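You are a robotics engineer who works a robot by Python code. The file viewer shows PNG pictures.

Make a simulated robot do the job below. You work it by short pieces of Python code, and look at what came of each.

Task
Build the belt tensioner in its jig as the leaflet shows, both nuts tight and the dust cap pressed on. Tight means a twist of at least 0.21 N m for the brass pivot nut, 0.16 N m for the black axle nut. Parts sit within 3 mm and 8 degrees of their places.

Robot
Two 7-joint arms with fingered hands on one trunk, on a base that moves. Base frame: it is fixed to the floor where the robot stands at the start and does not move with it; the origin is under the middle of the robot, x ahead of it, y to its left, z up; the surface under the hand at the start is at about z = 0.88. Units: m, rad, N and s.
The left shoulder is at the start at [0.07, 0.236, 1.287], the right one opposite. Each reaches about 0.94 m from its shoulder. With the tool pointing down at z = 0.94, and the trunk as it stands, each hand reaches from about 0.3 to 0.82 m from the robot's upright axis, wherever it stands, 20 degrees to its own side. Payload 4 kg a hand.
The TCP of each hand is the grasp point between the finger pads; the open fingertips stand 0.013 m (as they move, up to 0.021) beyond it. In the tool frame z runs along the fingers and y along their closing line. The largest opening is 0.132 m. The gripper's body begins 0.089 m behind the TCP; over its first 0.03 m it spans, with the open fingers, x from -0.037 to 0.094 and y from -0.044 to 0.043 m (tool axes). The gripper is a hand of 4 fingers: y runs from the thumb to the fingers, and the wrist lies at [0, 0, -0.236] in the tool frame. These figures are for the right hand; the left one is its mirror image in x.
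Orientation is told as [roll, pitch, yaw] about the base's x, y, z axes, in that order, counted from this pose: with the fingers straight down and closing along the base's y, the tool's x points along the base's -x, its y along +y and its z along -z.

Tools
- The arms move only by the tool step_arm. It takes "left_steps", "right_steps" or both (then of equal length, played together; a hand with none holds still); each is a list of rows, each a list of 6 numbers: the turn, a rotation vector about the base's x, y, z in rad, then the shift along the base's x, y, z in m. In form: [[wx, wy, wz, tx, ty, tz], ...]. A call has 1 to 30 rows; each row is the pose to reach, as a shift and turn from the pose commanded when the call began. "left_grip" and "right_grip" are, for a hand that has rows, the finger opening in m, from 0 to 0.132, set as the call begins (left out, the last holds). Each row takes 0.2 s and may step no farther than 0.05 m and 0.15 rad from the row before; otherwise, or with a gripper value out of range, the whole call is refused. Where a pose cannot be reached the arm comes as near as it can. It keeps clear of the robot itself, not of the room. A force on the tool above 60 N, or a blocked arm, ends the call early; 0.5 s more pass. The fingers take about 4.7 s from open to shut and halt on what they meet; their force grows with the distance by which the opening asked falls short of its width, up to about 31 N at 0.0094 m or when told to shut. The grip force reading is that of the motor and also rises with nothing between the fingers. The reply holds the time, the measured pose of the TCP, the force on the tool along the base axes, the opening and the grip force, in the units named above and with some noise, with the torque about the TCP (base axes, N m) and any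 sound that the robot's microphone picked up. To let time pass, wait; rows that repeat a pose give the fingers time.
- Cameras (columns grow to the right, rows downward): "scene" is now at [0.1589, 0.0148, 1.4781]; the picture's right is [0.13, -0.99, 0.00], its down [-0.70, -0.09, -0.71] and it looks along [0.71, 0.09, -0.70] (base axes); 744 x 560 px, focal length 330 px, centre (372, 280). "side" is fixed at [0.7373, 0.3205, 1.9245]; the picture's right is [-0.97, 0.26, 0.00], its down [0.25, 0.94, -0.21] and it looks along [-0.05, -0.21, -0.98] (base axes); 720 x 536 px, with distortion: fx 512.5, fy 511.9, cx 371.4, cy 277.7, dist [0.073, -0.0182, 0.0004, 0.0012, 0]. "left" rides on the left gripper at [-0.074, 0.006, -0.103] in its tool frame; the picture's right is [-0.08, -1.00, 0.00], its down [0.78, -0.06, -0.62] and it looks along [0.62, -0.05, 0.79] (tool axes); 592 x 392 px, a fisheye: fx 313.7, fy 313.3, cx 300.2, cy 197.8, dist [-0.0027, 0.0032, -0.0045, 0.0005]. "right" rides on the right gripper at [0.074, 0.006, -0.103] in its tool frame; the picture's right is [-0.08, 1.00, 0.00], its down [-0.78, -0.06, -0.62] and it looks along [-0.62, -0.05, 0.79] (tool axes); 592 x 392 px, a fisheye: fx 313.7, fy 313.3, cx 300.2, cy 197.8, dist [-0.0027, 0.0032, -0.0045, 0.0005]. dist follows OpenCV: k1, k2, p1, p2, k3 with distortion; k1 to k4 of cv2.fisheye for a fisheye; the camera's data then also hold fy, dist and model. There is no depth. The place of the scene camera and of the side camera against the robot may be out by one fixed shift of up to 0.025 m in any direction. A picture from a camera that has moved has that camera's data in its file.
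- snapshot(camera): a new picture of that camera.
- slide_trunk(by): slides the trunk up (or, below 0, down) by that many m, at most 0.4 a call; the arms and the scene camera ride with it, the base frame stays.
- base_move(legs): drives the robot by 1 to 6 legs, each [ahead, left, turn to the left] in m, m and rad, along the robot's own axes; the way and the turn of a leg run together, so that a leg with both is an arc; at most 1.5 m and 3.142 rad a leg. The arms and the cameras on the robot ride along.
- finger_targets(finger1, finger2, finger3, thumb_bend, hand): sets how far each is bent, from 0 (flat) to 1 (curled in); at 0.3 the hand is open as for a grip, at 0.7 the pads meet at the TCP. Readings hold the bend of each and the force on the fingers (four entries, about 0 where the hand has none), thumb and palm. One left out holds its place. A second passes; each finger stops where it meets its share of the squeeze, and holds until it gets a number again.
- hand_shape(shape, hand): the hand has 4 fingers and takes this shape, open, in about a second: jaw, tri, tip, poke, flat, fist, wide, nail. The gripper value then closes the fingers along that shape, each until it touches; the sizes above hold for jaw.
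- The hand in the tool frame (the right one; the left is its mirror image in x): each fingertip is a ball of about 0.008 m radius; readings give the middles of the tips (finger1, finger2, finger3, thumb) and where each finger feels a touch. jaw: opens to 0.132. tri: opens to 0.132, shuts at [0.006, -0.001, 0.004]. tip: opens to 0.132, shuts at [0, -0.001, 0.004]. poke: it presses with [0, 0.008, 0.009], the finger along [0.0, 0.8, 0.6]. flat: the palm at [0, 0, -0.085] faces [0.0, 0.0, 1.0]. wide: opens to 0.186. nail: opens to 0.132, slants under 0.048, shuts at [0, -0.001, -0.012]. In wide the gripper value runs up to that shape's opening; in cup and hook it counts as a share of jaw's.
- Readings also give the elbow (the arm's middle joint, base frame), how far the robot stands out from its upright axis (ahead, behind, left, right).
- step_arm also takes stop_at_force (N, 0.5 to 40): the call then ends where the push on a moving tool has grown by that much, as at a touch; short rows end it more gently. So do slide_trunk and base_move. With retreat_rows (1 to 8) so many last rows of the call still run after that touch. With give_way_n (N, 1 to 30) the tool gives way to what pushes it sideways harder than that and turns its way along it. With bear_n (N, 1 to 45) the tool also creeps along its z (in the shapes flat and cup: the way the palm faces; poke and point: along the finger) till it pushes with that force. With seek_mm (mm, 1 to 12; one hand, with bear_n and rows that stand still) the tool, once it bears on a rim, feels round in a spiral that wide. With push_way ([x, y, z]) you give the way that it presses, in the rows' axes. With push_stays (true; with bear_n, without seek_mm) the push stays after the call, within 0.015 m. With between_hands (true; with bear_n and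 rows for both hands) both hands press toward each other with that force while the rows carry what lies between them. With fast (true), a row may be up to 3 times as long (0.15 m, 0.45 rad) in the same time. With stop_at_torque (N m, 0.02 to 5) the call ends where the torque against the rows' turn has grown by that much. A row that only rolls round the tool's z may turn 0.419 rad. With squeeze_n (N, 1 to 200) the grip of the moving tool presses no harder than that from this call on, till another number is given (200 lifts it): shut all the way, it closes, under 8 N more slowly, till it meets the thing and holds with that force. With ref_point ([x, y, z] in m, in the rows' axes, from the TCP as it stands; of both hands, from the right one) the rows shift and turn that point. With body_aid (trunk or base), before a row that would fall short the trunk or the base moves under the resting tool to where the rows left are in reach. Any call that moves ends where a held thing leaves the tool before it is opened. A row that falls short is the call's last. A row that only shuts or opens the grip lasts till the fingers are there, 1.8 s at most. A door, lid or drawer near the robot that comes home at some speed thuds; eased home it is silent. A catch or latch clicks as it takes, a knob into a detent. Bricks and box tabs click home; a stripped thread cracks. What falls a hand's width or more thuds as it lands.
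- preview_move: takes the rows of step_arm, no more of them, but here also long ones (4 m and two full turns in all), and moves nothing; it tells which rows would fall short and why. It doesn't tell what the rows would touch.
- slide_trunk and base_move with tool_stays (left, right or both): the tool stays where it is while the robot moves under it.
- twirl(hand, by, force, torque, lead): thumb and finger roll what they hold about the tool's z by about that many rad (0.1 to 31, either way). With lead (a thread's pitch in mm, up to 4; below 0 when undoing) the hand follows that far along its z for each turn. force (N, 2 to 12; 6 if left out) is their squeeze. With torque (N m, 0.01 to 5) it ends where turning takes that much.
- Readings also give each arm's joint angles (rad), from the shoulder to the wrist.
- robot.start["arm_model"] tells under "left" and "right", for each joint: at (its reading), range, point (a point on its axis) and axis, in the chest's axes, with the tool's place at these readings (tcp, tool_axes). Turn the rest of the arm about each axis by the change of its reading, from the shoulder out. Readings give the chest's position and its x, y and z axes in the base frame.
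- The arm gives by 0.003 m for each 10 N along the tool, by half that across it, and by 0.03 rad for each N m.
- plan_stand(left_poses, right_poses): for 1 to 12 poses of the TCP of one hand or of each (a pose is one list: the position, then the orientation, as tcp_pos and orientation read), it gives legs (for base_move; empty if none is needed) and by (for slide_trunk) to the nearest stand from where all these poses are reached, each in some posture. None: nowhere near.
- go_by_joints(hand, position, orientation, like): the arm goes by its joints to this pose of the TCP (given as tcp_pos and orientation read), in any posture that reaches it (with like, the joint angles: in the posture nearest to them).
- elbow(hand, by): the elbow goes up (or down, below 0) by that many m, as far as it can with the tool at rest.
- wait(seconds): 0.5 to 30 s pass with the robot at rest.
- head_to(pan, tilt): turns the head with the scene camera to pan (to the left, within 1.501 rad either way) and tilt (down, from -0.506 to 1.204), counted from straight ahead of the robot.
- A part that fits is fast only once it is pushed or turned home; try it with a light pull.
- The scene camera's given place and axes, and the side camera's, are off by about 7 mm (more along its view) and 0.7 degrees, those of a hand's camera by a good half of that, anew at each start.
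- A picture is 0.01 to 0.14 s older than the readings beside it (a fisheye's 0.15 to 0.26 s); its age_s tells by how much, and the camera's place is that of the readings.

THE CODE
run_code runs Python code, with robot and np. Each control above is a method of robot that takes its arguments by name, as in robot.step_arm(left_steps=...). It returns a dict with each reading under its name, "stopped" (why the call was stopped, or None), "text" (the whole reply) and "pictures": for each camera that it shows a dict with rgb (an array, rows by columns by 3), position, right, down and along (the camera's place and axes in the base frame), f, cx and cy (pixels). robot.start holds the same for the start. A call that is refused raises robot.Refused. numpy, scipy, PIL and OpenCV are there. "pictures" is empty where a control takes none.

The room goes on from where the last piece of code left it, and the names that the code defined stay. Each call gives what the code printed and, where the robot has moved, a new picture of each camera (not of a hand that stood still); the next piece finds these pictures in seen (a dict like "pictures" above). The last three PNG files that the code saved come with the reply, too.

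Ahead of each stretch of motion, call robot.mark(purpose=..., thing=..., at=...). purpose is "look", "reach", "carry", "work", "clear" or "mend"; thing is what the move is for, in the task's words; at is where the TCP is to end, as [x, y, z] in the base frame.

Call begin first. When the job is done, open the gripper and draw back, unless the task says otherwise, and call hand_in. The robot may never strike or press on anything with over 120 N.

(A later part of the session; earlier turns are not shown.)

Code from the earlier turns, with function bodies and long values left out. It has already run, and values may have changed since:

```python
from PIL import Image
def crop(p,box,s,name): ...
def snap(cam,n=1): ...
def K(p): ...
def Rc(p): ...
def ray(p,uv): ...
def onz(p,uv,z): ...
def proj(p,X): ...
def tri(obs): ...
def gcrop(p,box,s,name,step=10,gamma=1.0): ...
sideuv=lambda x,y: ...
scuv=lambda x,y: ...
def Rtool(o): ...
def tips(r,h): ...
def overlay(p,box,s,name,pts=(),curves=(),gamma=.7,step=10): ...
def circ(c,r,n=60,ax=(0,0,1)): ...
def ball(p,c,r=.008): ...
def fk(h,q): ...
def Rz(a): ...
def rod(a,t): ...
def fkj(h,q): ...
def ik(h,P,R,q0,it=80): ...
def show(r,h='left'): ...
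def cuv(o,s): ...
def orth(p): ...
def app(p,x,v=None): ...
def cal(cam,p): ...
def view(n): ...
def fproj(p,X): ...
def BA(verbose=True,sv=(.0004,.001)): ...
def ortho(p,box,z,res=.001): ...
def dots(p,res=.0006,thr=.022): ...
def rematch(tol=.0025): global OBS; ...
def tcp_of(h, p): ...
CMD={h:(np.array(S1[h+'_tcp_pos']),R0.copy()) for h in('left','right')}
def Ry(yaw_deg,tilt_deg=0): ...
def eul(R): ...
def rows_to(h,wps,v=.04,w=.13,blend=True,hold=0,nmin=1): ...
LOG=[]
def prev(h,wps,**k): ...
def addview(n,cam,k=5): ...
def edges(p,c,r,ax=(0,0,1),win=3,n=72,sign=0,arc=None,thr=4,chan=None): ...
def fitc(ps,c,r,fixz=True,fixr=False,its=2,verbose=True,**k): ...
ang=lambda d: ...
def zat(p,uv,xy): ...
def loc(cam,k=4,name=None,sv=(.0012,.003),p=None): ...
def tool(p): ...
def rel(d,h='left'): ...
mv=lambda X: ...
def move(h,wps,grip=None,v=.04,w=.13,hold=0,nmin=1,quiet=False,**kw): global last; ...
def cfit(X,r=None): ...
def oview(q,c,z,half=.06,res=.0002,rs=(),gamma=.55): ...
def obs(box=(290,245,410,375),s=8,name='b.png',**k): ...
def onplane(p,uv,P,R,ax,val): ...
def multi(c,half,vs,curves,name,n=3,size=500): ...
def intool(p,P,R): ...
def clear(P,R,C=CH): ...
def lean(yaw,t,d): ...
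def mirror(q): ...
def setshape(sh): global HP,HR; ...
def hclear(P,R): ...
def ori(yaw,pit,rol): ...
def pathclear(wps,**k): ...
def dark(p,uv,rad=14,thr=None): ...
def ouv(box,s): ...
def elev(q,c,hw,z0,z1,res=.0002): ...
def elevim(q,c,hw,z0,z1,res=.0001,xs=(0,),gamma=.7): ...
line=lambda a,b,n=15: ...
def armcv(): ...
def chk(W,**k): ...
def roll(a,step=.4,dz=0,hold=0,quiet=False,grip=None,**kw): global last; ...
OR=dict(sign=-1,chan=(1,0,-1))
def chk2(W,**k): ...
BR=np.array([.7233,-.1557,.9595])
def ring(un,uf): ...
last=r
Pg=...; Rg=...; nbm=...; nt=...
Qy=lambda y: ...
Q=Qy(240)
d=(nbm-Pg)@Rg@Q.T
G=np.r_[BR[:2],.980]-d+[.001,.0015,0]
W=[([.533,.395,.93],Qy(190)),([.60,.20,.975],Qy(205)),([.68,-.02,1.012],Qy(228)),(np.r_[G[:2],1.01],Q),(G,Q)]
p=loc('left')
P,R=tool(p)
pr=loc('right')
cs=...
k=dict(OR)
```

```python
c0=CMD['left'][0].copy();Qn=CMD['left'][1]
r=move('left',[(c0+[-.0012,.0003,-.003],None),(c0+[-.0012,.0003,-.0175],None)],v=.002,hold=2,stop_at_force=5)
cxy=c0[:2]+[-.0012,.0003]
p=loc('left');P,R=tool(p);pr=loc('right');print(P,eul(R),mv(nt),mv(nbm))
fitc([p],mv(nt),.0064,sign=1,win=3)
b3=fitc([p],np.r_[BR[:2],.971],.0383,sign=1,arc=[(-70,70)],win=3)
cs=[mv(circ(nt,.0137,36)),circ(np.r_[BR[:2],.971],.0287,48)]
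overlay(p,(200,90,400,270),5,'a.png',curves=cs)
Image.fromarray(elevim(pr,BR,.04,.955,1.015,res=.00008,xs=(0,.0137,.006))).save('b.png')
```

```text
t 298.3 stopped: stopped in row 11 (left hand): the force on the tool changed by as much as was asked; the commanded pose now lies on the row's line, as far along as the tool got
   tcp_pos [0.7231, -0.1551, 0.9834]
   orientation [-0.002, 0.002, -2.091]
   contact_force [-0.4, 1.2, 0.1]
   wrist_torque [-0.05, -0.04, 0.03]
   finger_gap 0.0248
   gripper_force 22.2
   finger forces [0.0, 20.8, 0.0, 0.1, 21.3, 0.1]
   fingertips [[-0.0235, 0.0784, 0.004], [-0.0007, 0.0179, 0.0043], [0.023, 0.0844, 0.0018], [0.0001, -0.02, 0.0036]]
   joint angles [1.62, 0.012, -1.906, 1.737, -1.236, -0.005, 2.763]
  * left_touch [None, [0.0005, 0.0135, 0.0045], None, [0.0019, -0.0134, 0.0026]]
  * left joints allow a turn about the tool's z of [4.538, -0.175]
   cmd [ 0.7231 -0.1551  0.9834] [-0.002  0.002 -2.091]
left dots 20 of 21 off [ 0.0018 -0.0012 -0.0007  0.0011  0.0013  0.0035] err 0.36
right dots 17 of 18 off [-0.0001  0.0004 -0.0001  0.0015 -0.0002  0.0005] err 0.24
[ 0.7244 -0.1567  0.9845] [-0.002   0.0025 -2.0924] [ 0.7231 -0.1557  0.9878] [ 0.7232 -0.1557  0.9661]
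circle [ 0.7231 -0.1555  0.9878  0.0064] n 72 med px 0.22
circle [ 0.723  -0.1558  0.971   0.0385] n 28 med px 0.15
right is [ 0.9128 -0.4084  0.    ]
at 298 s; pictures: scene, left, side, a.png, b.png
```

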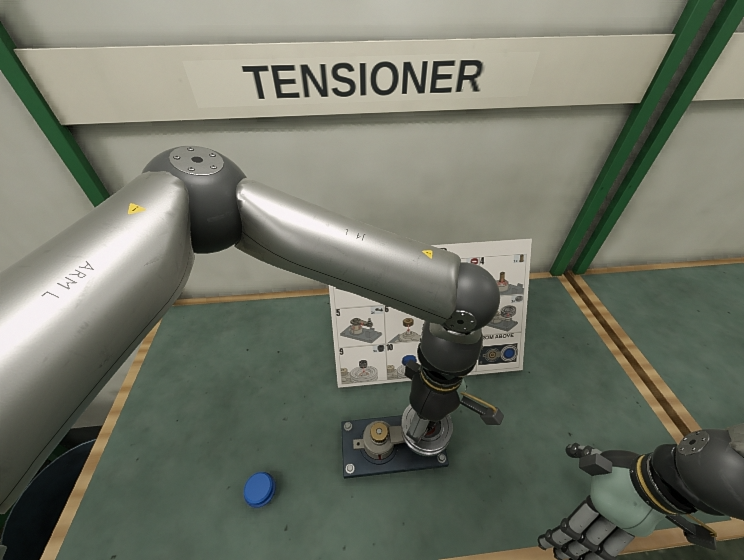

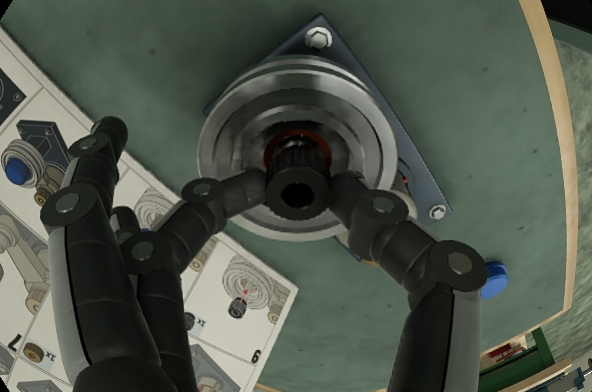

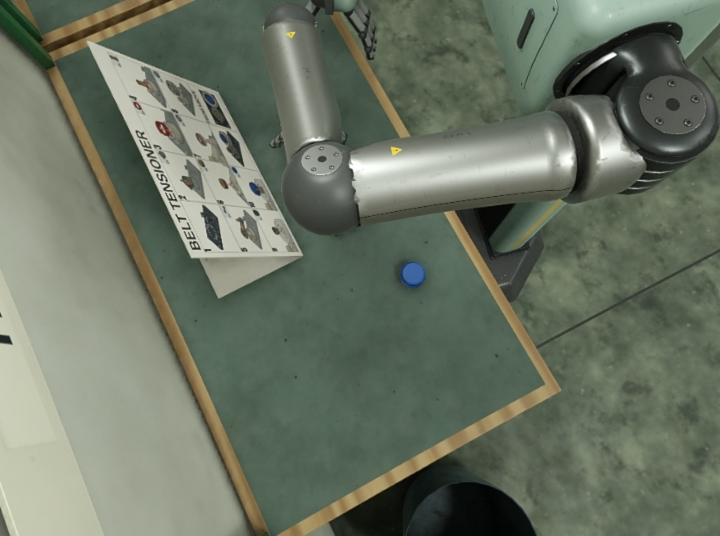

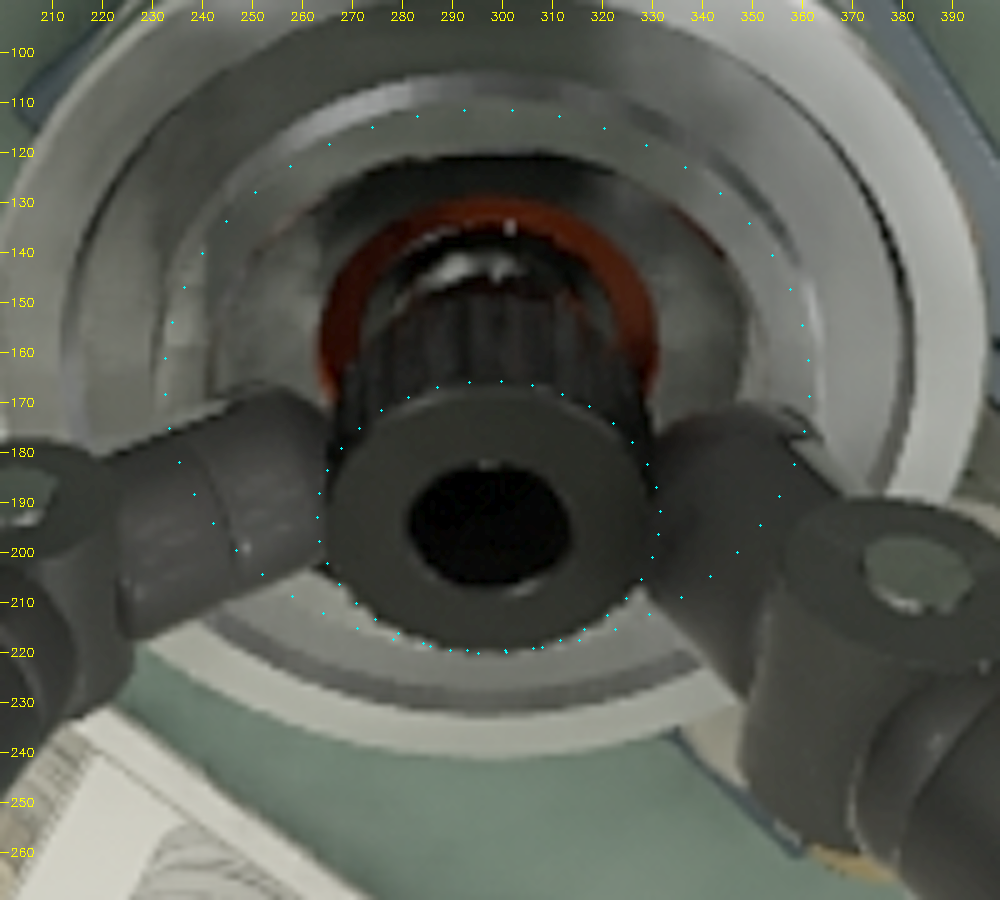

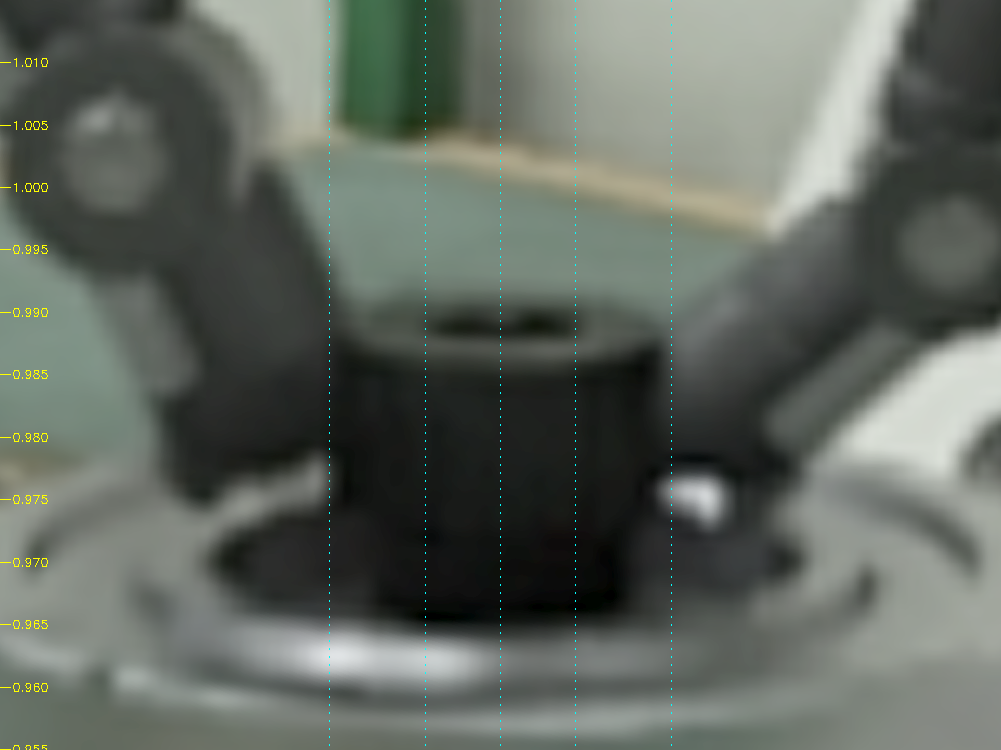

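```python
robot.mark(purpose='work',thing='black axle nut',at=[.723,-.155,.983])
def stroke(a,dz=0,grip=None,hold=0,shift=(0,0),**kw):
    global last
    n=int(np.ceil(abs(a)/.41))+1;wt=np.ones(n);wt[0]=wt[-1]=.5;s=np.cumsum(wt)/wt.sum()
    rows=[[0.,0.,float(a*x),0.,0.,float(dz*x)] for x in s];rows+=[rows[-1]]*hold
    if grip is not None: rows=[[0.]*6]+rows;kw['left_grip']=grip
    P0,Q0=CMD['left'];r=robot.step_arm(left_steps=rows,**kw);last=r;LOG.append(r)
    CMD['left']=(np.array(r['left_tcp_pos']),Rtool(r['left_orientation'])) if r['stopped'] else (P0+[0,0,dz],Rz(a)@Q0)
    print(r['time_s'],r['stopped'],r['left_tcp_pos'],r['left_orientation'],'F',r['left_contact_force'],'T',r['left_wrist_torque'],r['left_finger forces'],r['left_finger_gap'],r["left joints allow a turn about the tool's z of"],{k:v for k,v in r.items() if 'sound' in k or 'hear' in k})
    return r
CMD['left']=(np.r_[cxy,.9840],Qn)
r=stroke(-4.4,-.0015,hold=1,stop_at_torque=.17)
print(r['text'])
p=loc('left');P,R=tool(p);print(P,eul(R),mv(nt))
fitc([p],mv(nt),.0064,sign=1,win=3)
b3=fitc([p],np.r_[BR[:2],.971],.0383,sign=1,arc=[(-70,70)],win=3)
overlay(p,(200,90,400,270),5,'a.png',curves=[mv(circ(nt,.0137,36)),circ(np.r_[BR[:2],.971],.0287,48)])
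```

```text
301.0 None [0.723, -0.1545, 0.9832] [-0.003, 0.001, -0.21] F [-1.2, 0.2, 0.8] T [0.04, -0.04, 0.04] [0.1, 21.9, 0.1, 0.0, 21.5, 0.0] 0.0248 [1.745, -4.712] {}
time_s: 301.0
left_tcp_pos: [0.723, -0.1545, 0.9832]
left_orientation: [-0.003, 0.001, -0.21]
left_contact_force: [-1.2, 0.2, 0.8]
left_wrist_torque: [0.04, -0.04, 0.04]
left_finger_gap: 0.0248
left_gripper_force: 22.5
left_shape: tip
left_bend: [0.26, 0.64, 0.19, 0.63]
left_finger forces: [0.1, 21.9, 0.1, 0.0, 21.5, 0.0]
left_fingertips: [[-0.0235, 0.0784, 0.004], [-0.0007, 0.0179, 0.0043], [0.0225, 0.0825, 0.0021], [0.0001, -0.02, 0.0036]]
left_touch: [-, [-0.0006, 0.0139, 0.0041], -, [0.0013, -0.0139, 0.0038]]
left_joint angles: [1.902, -0.129, -2.231, 1.798, -0.819, 0.176, -1.47]
left_elbow: [0.709, 0.069, 1.4806]
right_tcp_pos: [0.6342, -0.367, 0.9757]
right_orientation: [-0.001, -0.241, 1.186]
right_contact_force: [-0.8, 0.2, 0.0]
right_wrist_torque: [0.03, -0.01, -0.01]
right_finger_gap: 0.1317
right_gripper_force: 0.1
right_shape: jaw
right_bend: [0.3, 0.3, 0.3, 0.3]
right_finger forces: [0.1, 0.1, 0.0, 0.0, 0.0, 0.0]
right_fingertips: [[0.0228, 0.0741, 0.0047], [0.0003, 0.0741, 0.0053], [-0.023, 0.0742, 0.005], [0.0004, -0.0749, 0.0044]]
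right_joint angles: [1.676, 1.367, -2.161, 2.421, -0.972, -0.291, -0.278]
right_elbow: [0.4784, -0.6692, 1.3791]
left joints allow a turn about the tool's z of: [1.745, -4.712]
trunk travel left (down, up): [-0.866, 0.074]
robot x, y, heading: [0.3124, -0.0996, -0.0]
stands out: [0.515, 0.288, 0.298, 0.647]
chest position: [0.3143, -0.1017, 1.3865]
chest axes: [[1.0, 0.0017, -0.0026], [-0.0017, 1.0, 0.0016], [0.0026, -0.0016, 1.0]]
head pan, tilt: [0.129, 0.775]
left dots 0 of 19 off [0. 0. 0. 0. 0. 0.] err 0
[ 0.7233 -0.1546  0.9824] [-0.0019  0.0013 -0.2093] [ 0.7228 -0.1561  0.9856]
circle [ 0.7225 -0.156   0.9856  0.0065] n 72 med px 0.22
circle [ 0.7232 -0.1566  0.971   0.038 ] n 28 med px 0.12
at 301 s; pictures: scene, left, side, a.png
```

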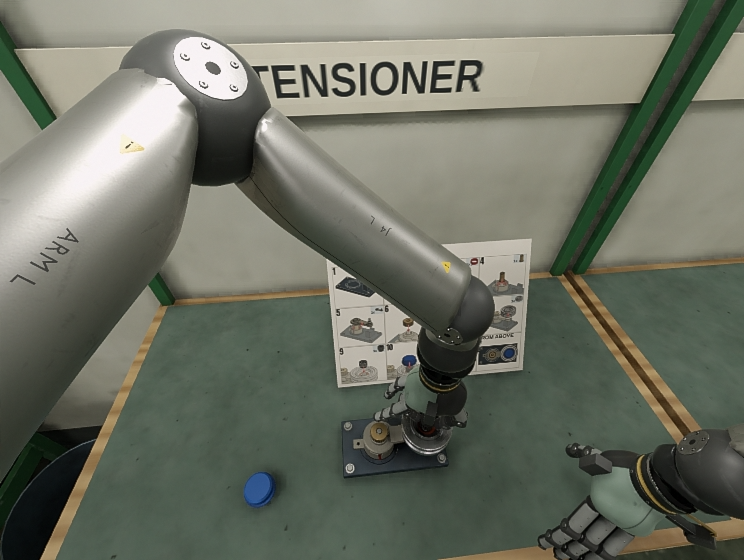

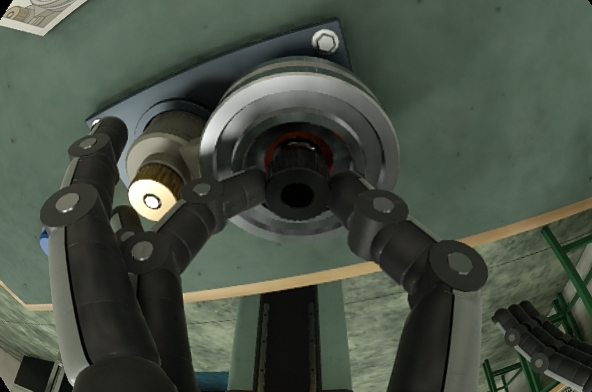

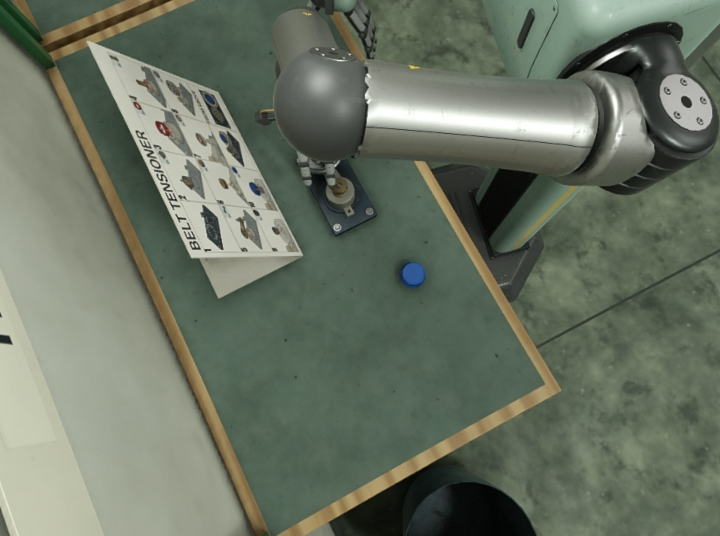

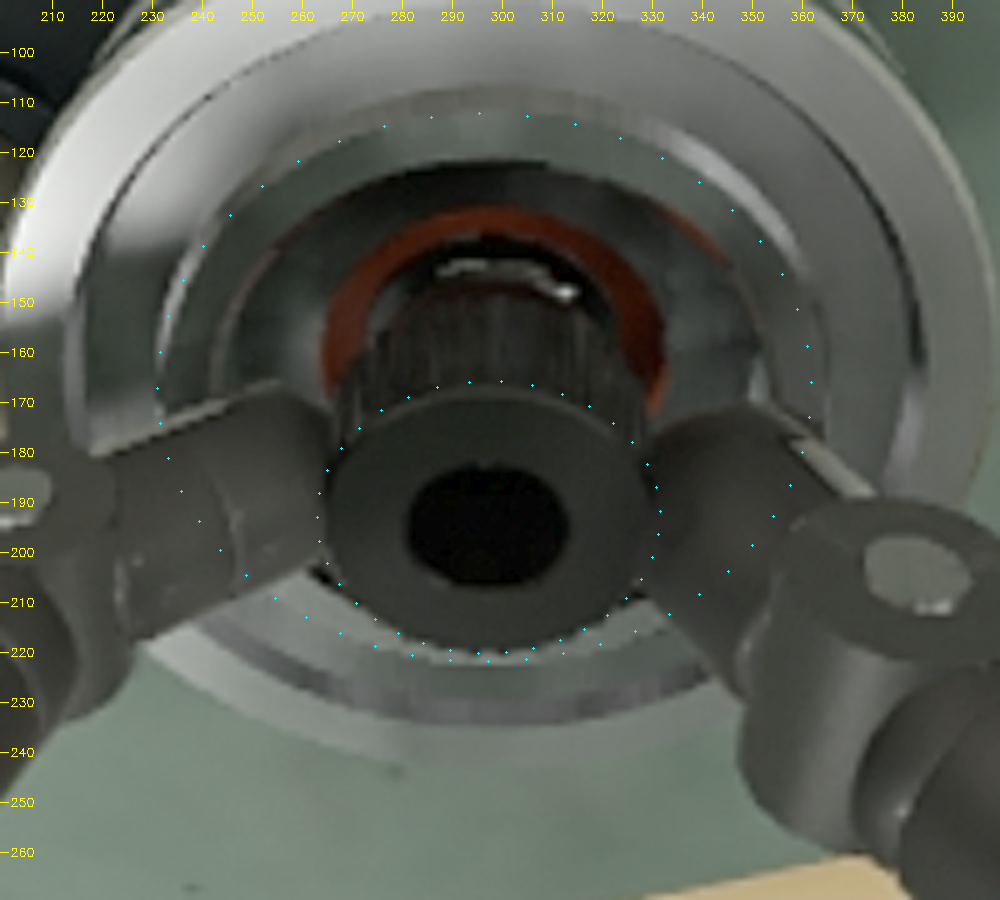

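```python
def nutz():
    q=pr.copy();q['rgb']=snap('right',6)['rgb'];o,a,z,e=elev(q,BR,.005,.972,.996,.0001)
    g=o.mean(axis=(1,2));z=np.linspace(.996,.972,len(g));return q,z,g
def back(a,dz):
    r=stroke(a,dz,grip=.036,hold=1);q,z,g=nutz();NZ.append((z,g));return q
NZ=[];o,a_,z_,e_=elev(pr,BR,.005,.972,.996,.0001);NZ.append((np.linspace(.996,.972,len(o)),o.mean(axis=(1,2))))
q=back(4.4,.0015)
Image.fromarray(np.concatenate([elevim(x,BR,.03,.955,1.005,res=.0001,xs=(0,.0137)) for x in (pr,q)],1)).save('b.png')
r=stroke(-5.2,-.0014,grip=.018,hold=1,stop_at_torque=.17)
p=cal('left',snap('left',4));overlay(p,(200,90,400,270),5,'a.png')
```

```text
305.0 None [0.7238, -0.156, 0.9843] [-0.007, 0.001, -2.088] F [-0.8, 1.0, 0.2] T [0.01, 0.0, 0.04] [0.0, 0.0, 0.1, 0.0, 0.1, 0.0] 0.0366 [4.712, -0.175] {}
right is [ 0.9128 -0.4084  0.    ]
right is [ 0.9128 -0.4084  0.    ]
309.1 None [0.7229, -0.1541, 0.9822] [-0.004, 0.003, -1.01] F [-0.8, 0.4, -0.2] T [0.01, -0.02, 0.06] [0.0, 15.3, 0.0, 0.0, 16.0, 0.1] 0.0226 [0.873, -5.411] {}
at 309 s; pictures: scene, left, side, b.png, a.png
```

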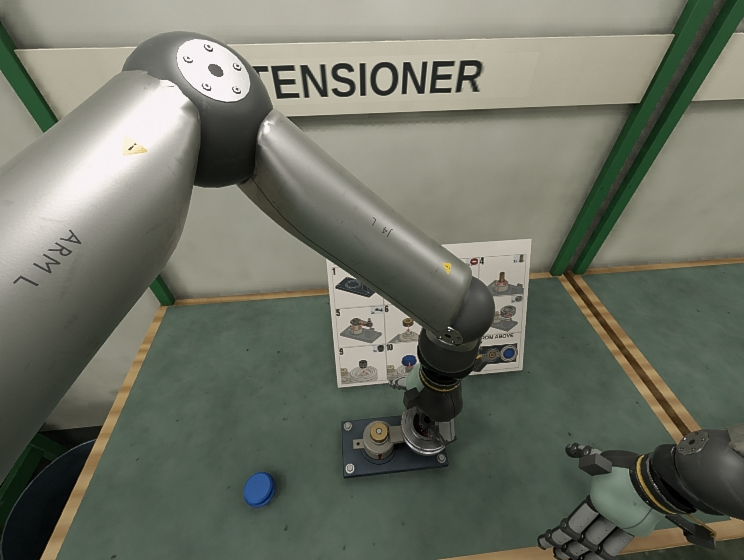

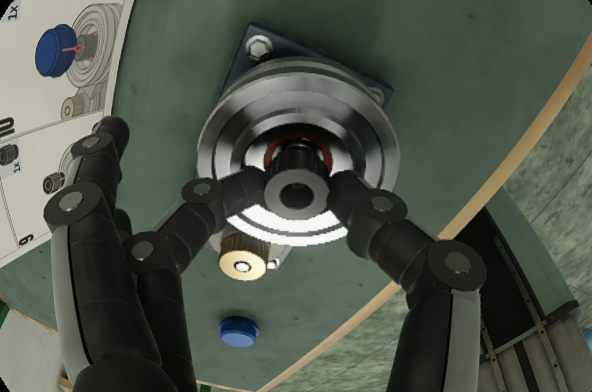

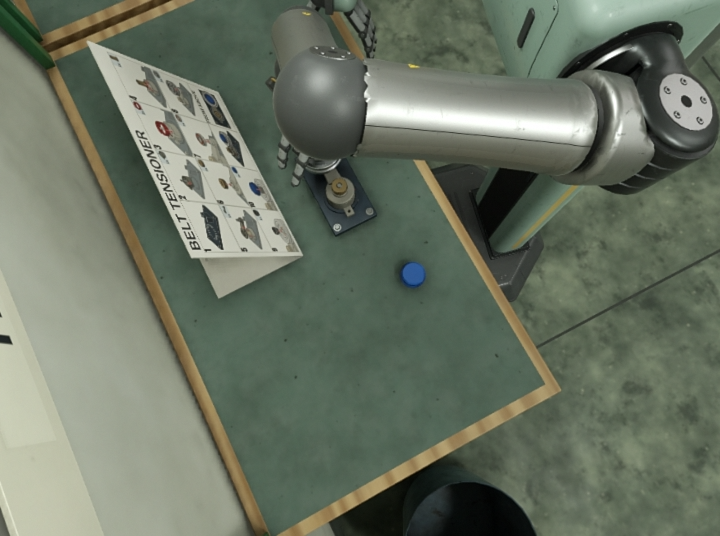

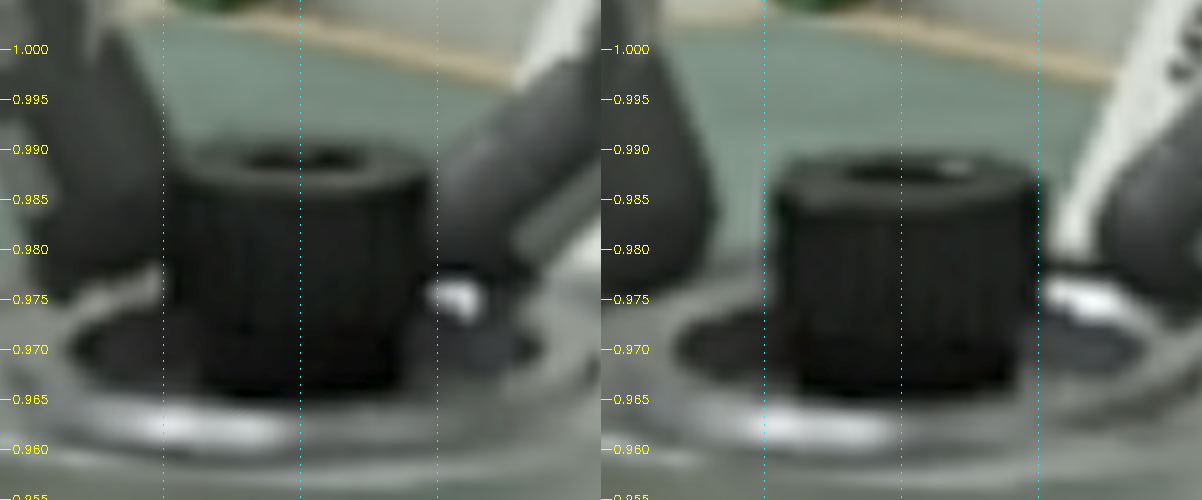

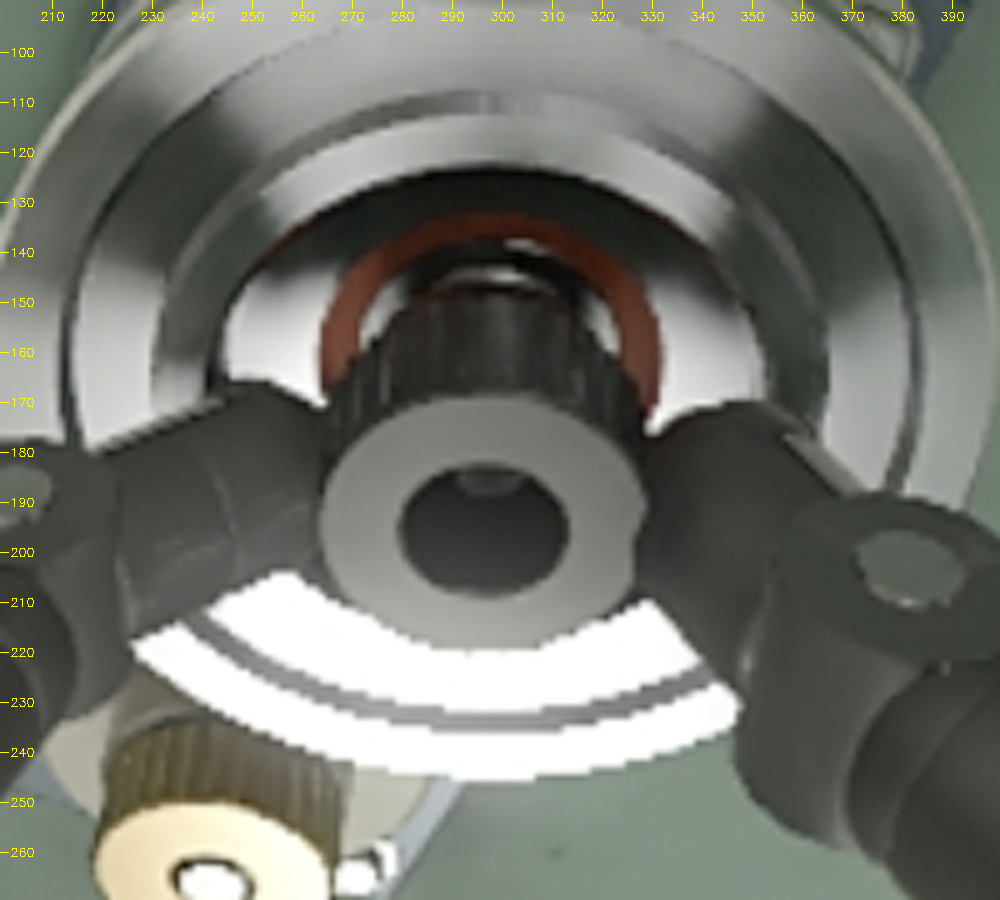

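```python
print([r_['left_joint angles'] for r_ in LOG[-3:]])
qs=[]
for i in range(2):
    qs.append(back(5.2,.0014))
    r=stroke(-5.2,-.0014,grip=.016,hold=1,stop_at_torque=.17)
    if r['stopped']: break
Image.fromarray(np.concatenate([elevim(x,BR,.03,.955,1.005,res=.0001,xs=(0,.0137)) for x in qs],1)).save('b.png')
p=cal('left',snap('left',4));overlay(p,(200,90,400,270),5,'a.png');print(r['left_touch'],r['left_fingertips'])
```

```text
[[1.902, -0.129, -2.231, 1.798, -0.819, 0.176, -1.47], [1.606, 0.016, -1.892, 1.728, -1.253, -0.012, 2.756], [1.901, -0.133, -2.234, 1.792, -0.817, 0.18, -2.271]]
313.8 None [0.7229, -0.1552, 0.9835] [-0.005, 0.003, -2.092] F [-0.4, 0.4, 0.1] T [0.01, -0.01, -0.01] [0.0, 0.1, 0.0, 0.0, 0.1, 0.1] 0.0361 [4.887, -0.175] {}
318.5 None [0.7226, -0.1549, 0.9823] [0.0, 0.002, -1.005] F [-1.2, 1.4, -0.3] T [0.03, -0.03, 0.02] [0.1, 23.2, 0.0, 0.0, 22.4, 0.0] 0.0232 [0.873, -5.411] {}
322.8 None [0.7238, -0.1567, 0.9845] [-0.007, 0.003, -2.09] F [-0.3, 0.4, 0.3] T [0.02, 0.04, -0.03] [0.0, 0.0, 0.2, 0.0, 0.1, 0.0] 0.0367 [4.538, -0.175] {}
327.1 None [0.7235, -0.1557, 0.9832] [-0.003, -0.001, -1.01] F [0.3, 0.2, 0.3] T [0.05, -0.04, 0.0] [0.1, 23.6, 0.0, 0.0, 23.9, 0.1] 0.0231 [0.873, -5.411] {}
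right is [ 0.9128 -0.4084  0.    ]
right is [ 0.9128 -0.4084  0.    ]
[None, [0.0002, 0.0133, 0.0053], None, [-0.0006, -0.0137, 0.003]] [[-0.0236, 0.0776, 0.003], [-0.0008, 0.0183, 0.0048], [0.023, 0.0773, 0.0036], [0.0, -0.0203, 0.0029]]
at 327 s; pictures: scene, side, b.png, a.png
```

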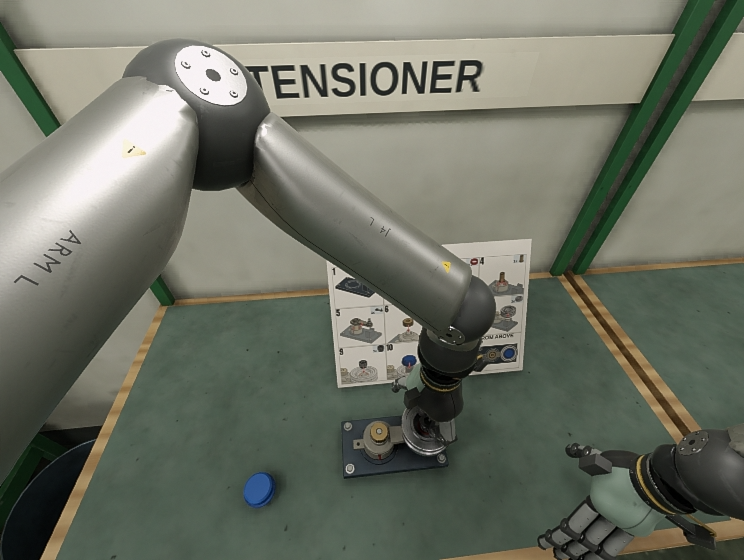

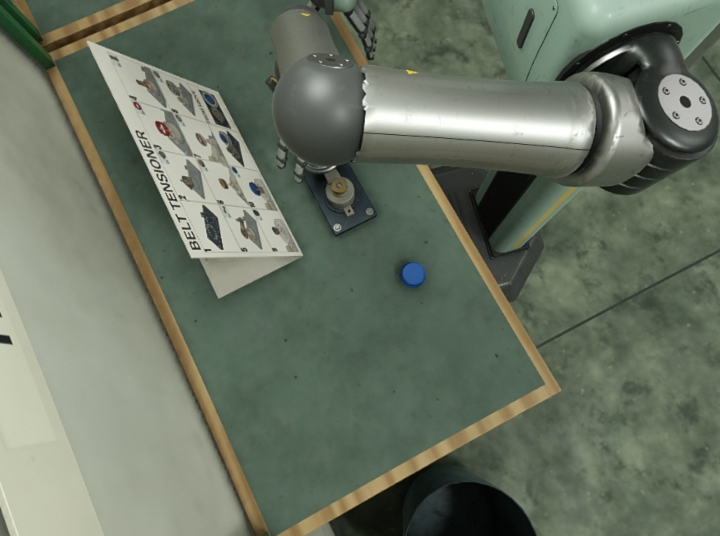

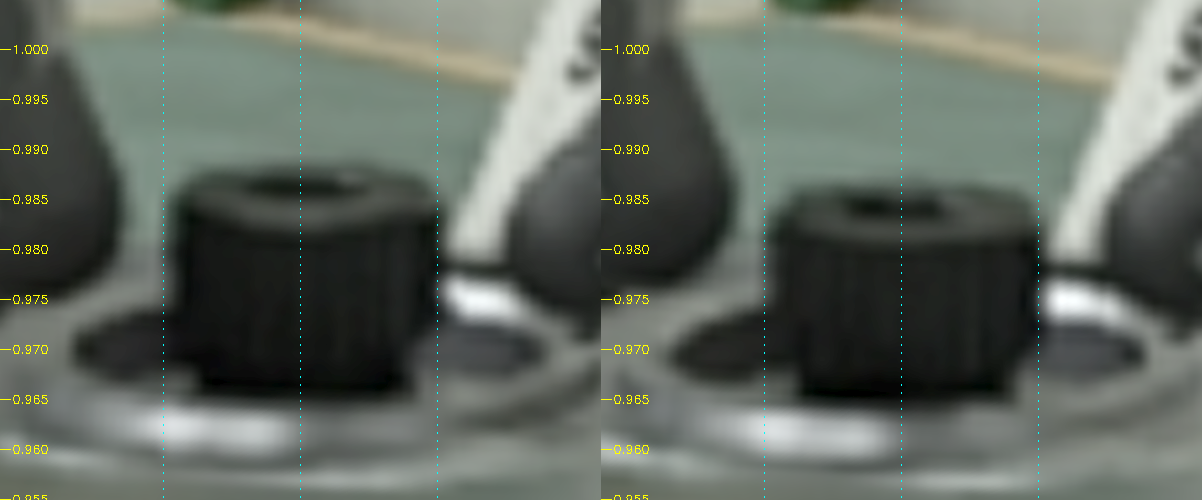

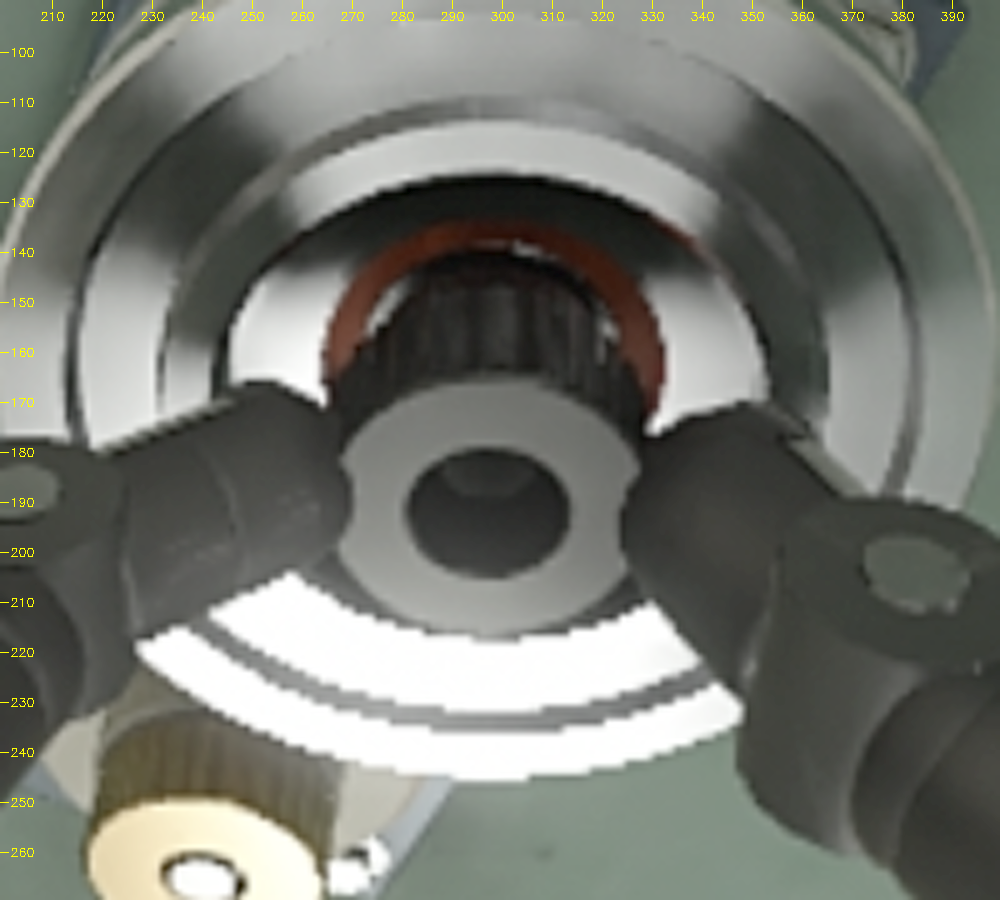

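```python
q=back(4.6,.0007)
Image.fromarray(elevim(q,BR,.04,.955,1.005,res=.0001,xs=(0,.0137))).save('b.png')
r=move('left',[(CMD['left'][0],None)],grip=.015,nmin=1,quiet=True)
r=roll(-3.6,step=.125,dz=-.001,hold=1,stop_at_torque=.14)
print(r['left_touch'],r['left_fingertips'],r['left_joint angles'])
p=cal('left',snap('left',4));overlay(p,(200,90,400,270),5,'a.png')
q,z,g=nutz();Image.fromarray(elevim(q,BR,.04,.955,1.005,res=.0001,xs=(0,.0137))).save('c.png')
```

```text
331.3 None [0.7247, -0.1564, 0.9838] [-0.007, 0.002, -2.69] F [-0.5, 0.8, 0.8] T [-0.04, -0.02, 0.0] [0.0, 0.0, 0.1, 0.0, 0.0, 0.0] 0.0364 [4.538, -0.873] {}
right is [ 0.9128 -0.4084  0.    ]
338.8 None [0.7232, -0.1544, 0.9809] [0.005, 0.004, -0.01] F [-0.4, 2.6, 0.7] T [0.09, 0.05, 0.02] [0.0, 24.5, 0.0, 0.0, 21.8, 0.1] 0.0222 {}
[None, [0.0004, 0.0133, 0.0045], None, [0.0016, -0.014, 0.0027]] [[-0.023, 0.0786, 0.0038], [-0.0004, 0.0187, 0.0047], [0.0231, 0.0767, 0.004], [-0.0001, -0.0196, 0.0031]] [1.902, -0.14, -2.234, 1.789, -0.819, 0.183, -1.267]
right is [ 0.9128 -0.4084  0.    ]
at 339 s; pictures: scene, left, side, b.png, a.png, c.png
```

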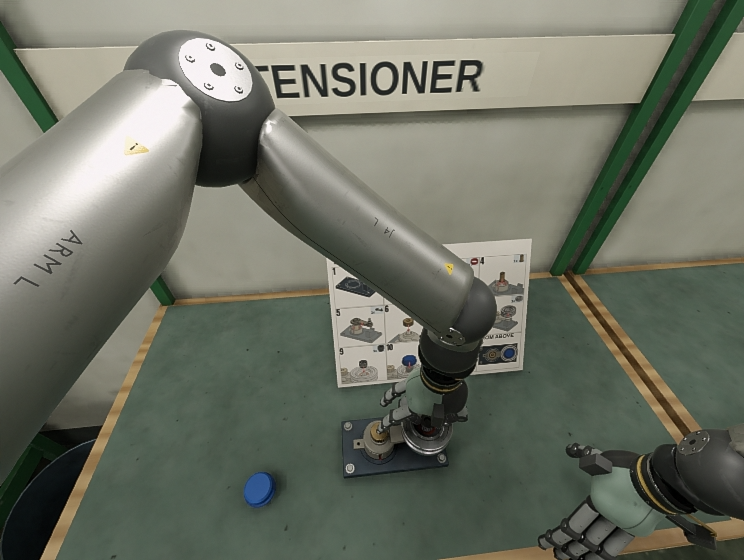

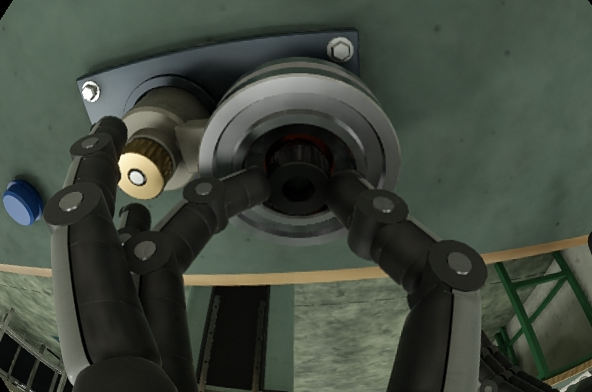

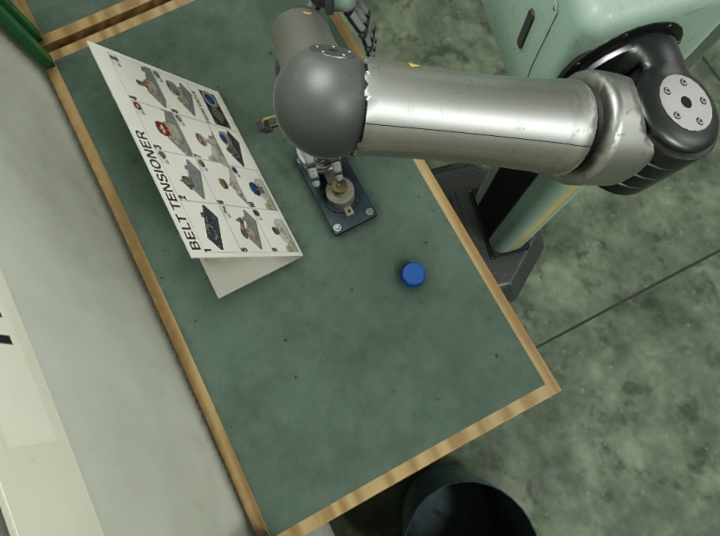

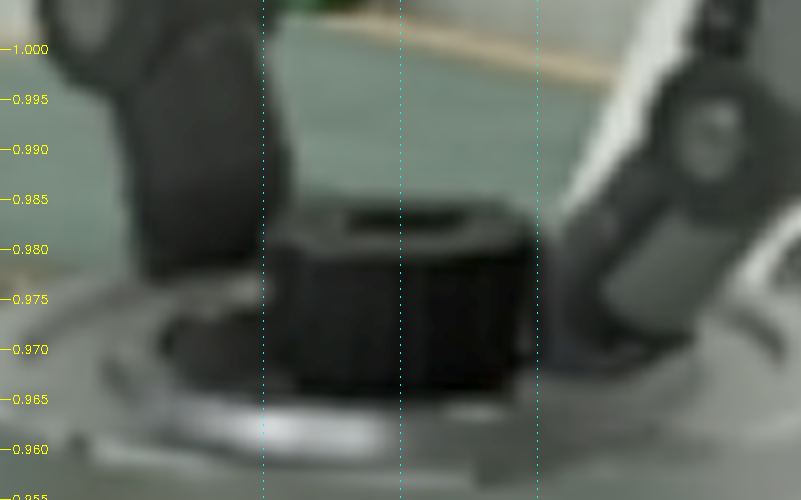

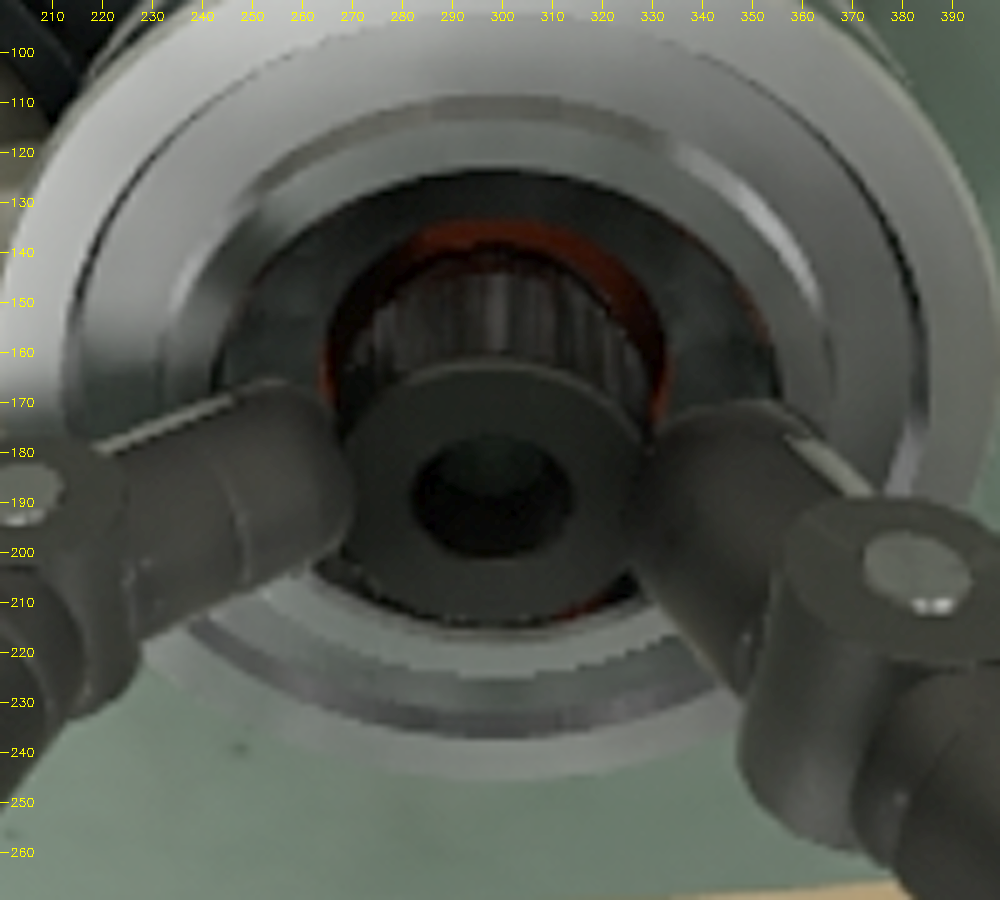

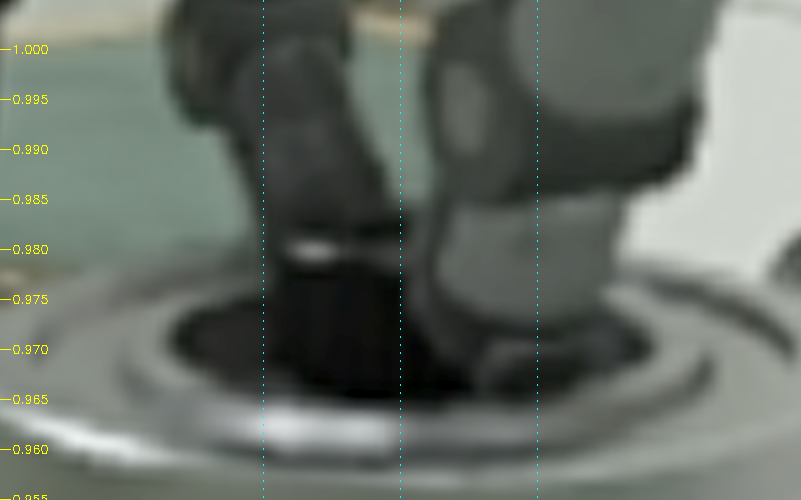

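```python
r=roll(-1.4,step=.12,dz=0,hold=1,stop_at_torque=.13)
print(r['left_touch'],r['left_fingertips'],r['left_joint angles'])
p=cal('left',snap('left',4));overlay(p,(200,90,400,270),5,'a.png')
q,z,g=nutz();Image.fromarray(elevim(q,BR,.04,.955,1.005,res=.0001,xs=(0,.0137))).save('c.png')
```

```text
341.8 None [0.7245, -0.1549, 0.9808] [0.0, 0.006, -1.403] F [-2.3, 2.0, 0.1] T [0.01, -0.01, 0.11] [0.0, 24.1, 0.0, 0.1, 24.9, 0.1] 0.0222 {}
[None, [0.0004, 0.0128, 0.0052], None, [0.0013, -0.0138, 0.0032]] [[-0.023, 0.0786, 0.0038], [-0.0004, 0.0187, 0.0047], [0.0231, 0.0767, 0.004], [0.0006, -0.0206, 0.0028]] [1.916, -0.15, -2.246, 1.791, -0.805, 0.19, -2.651]
right is [ 0.9128 -0.4084  0.    ]
at 342 s; pictures: scene, left, side, a.png, c.png
```

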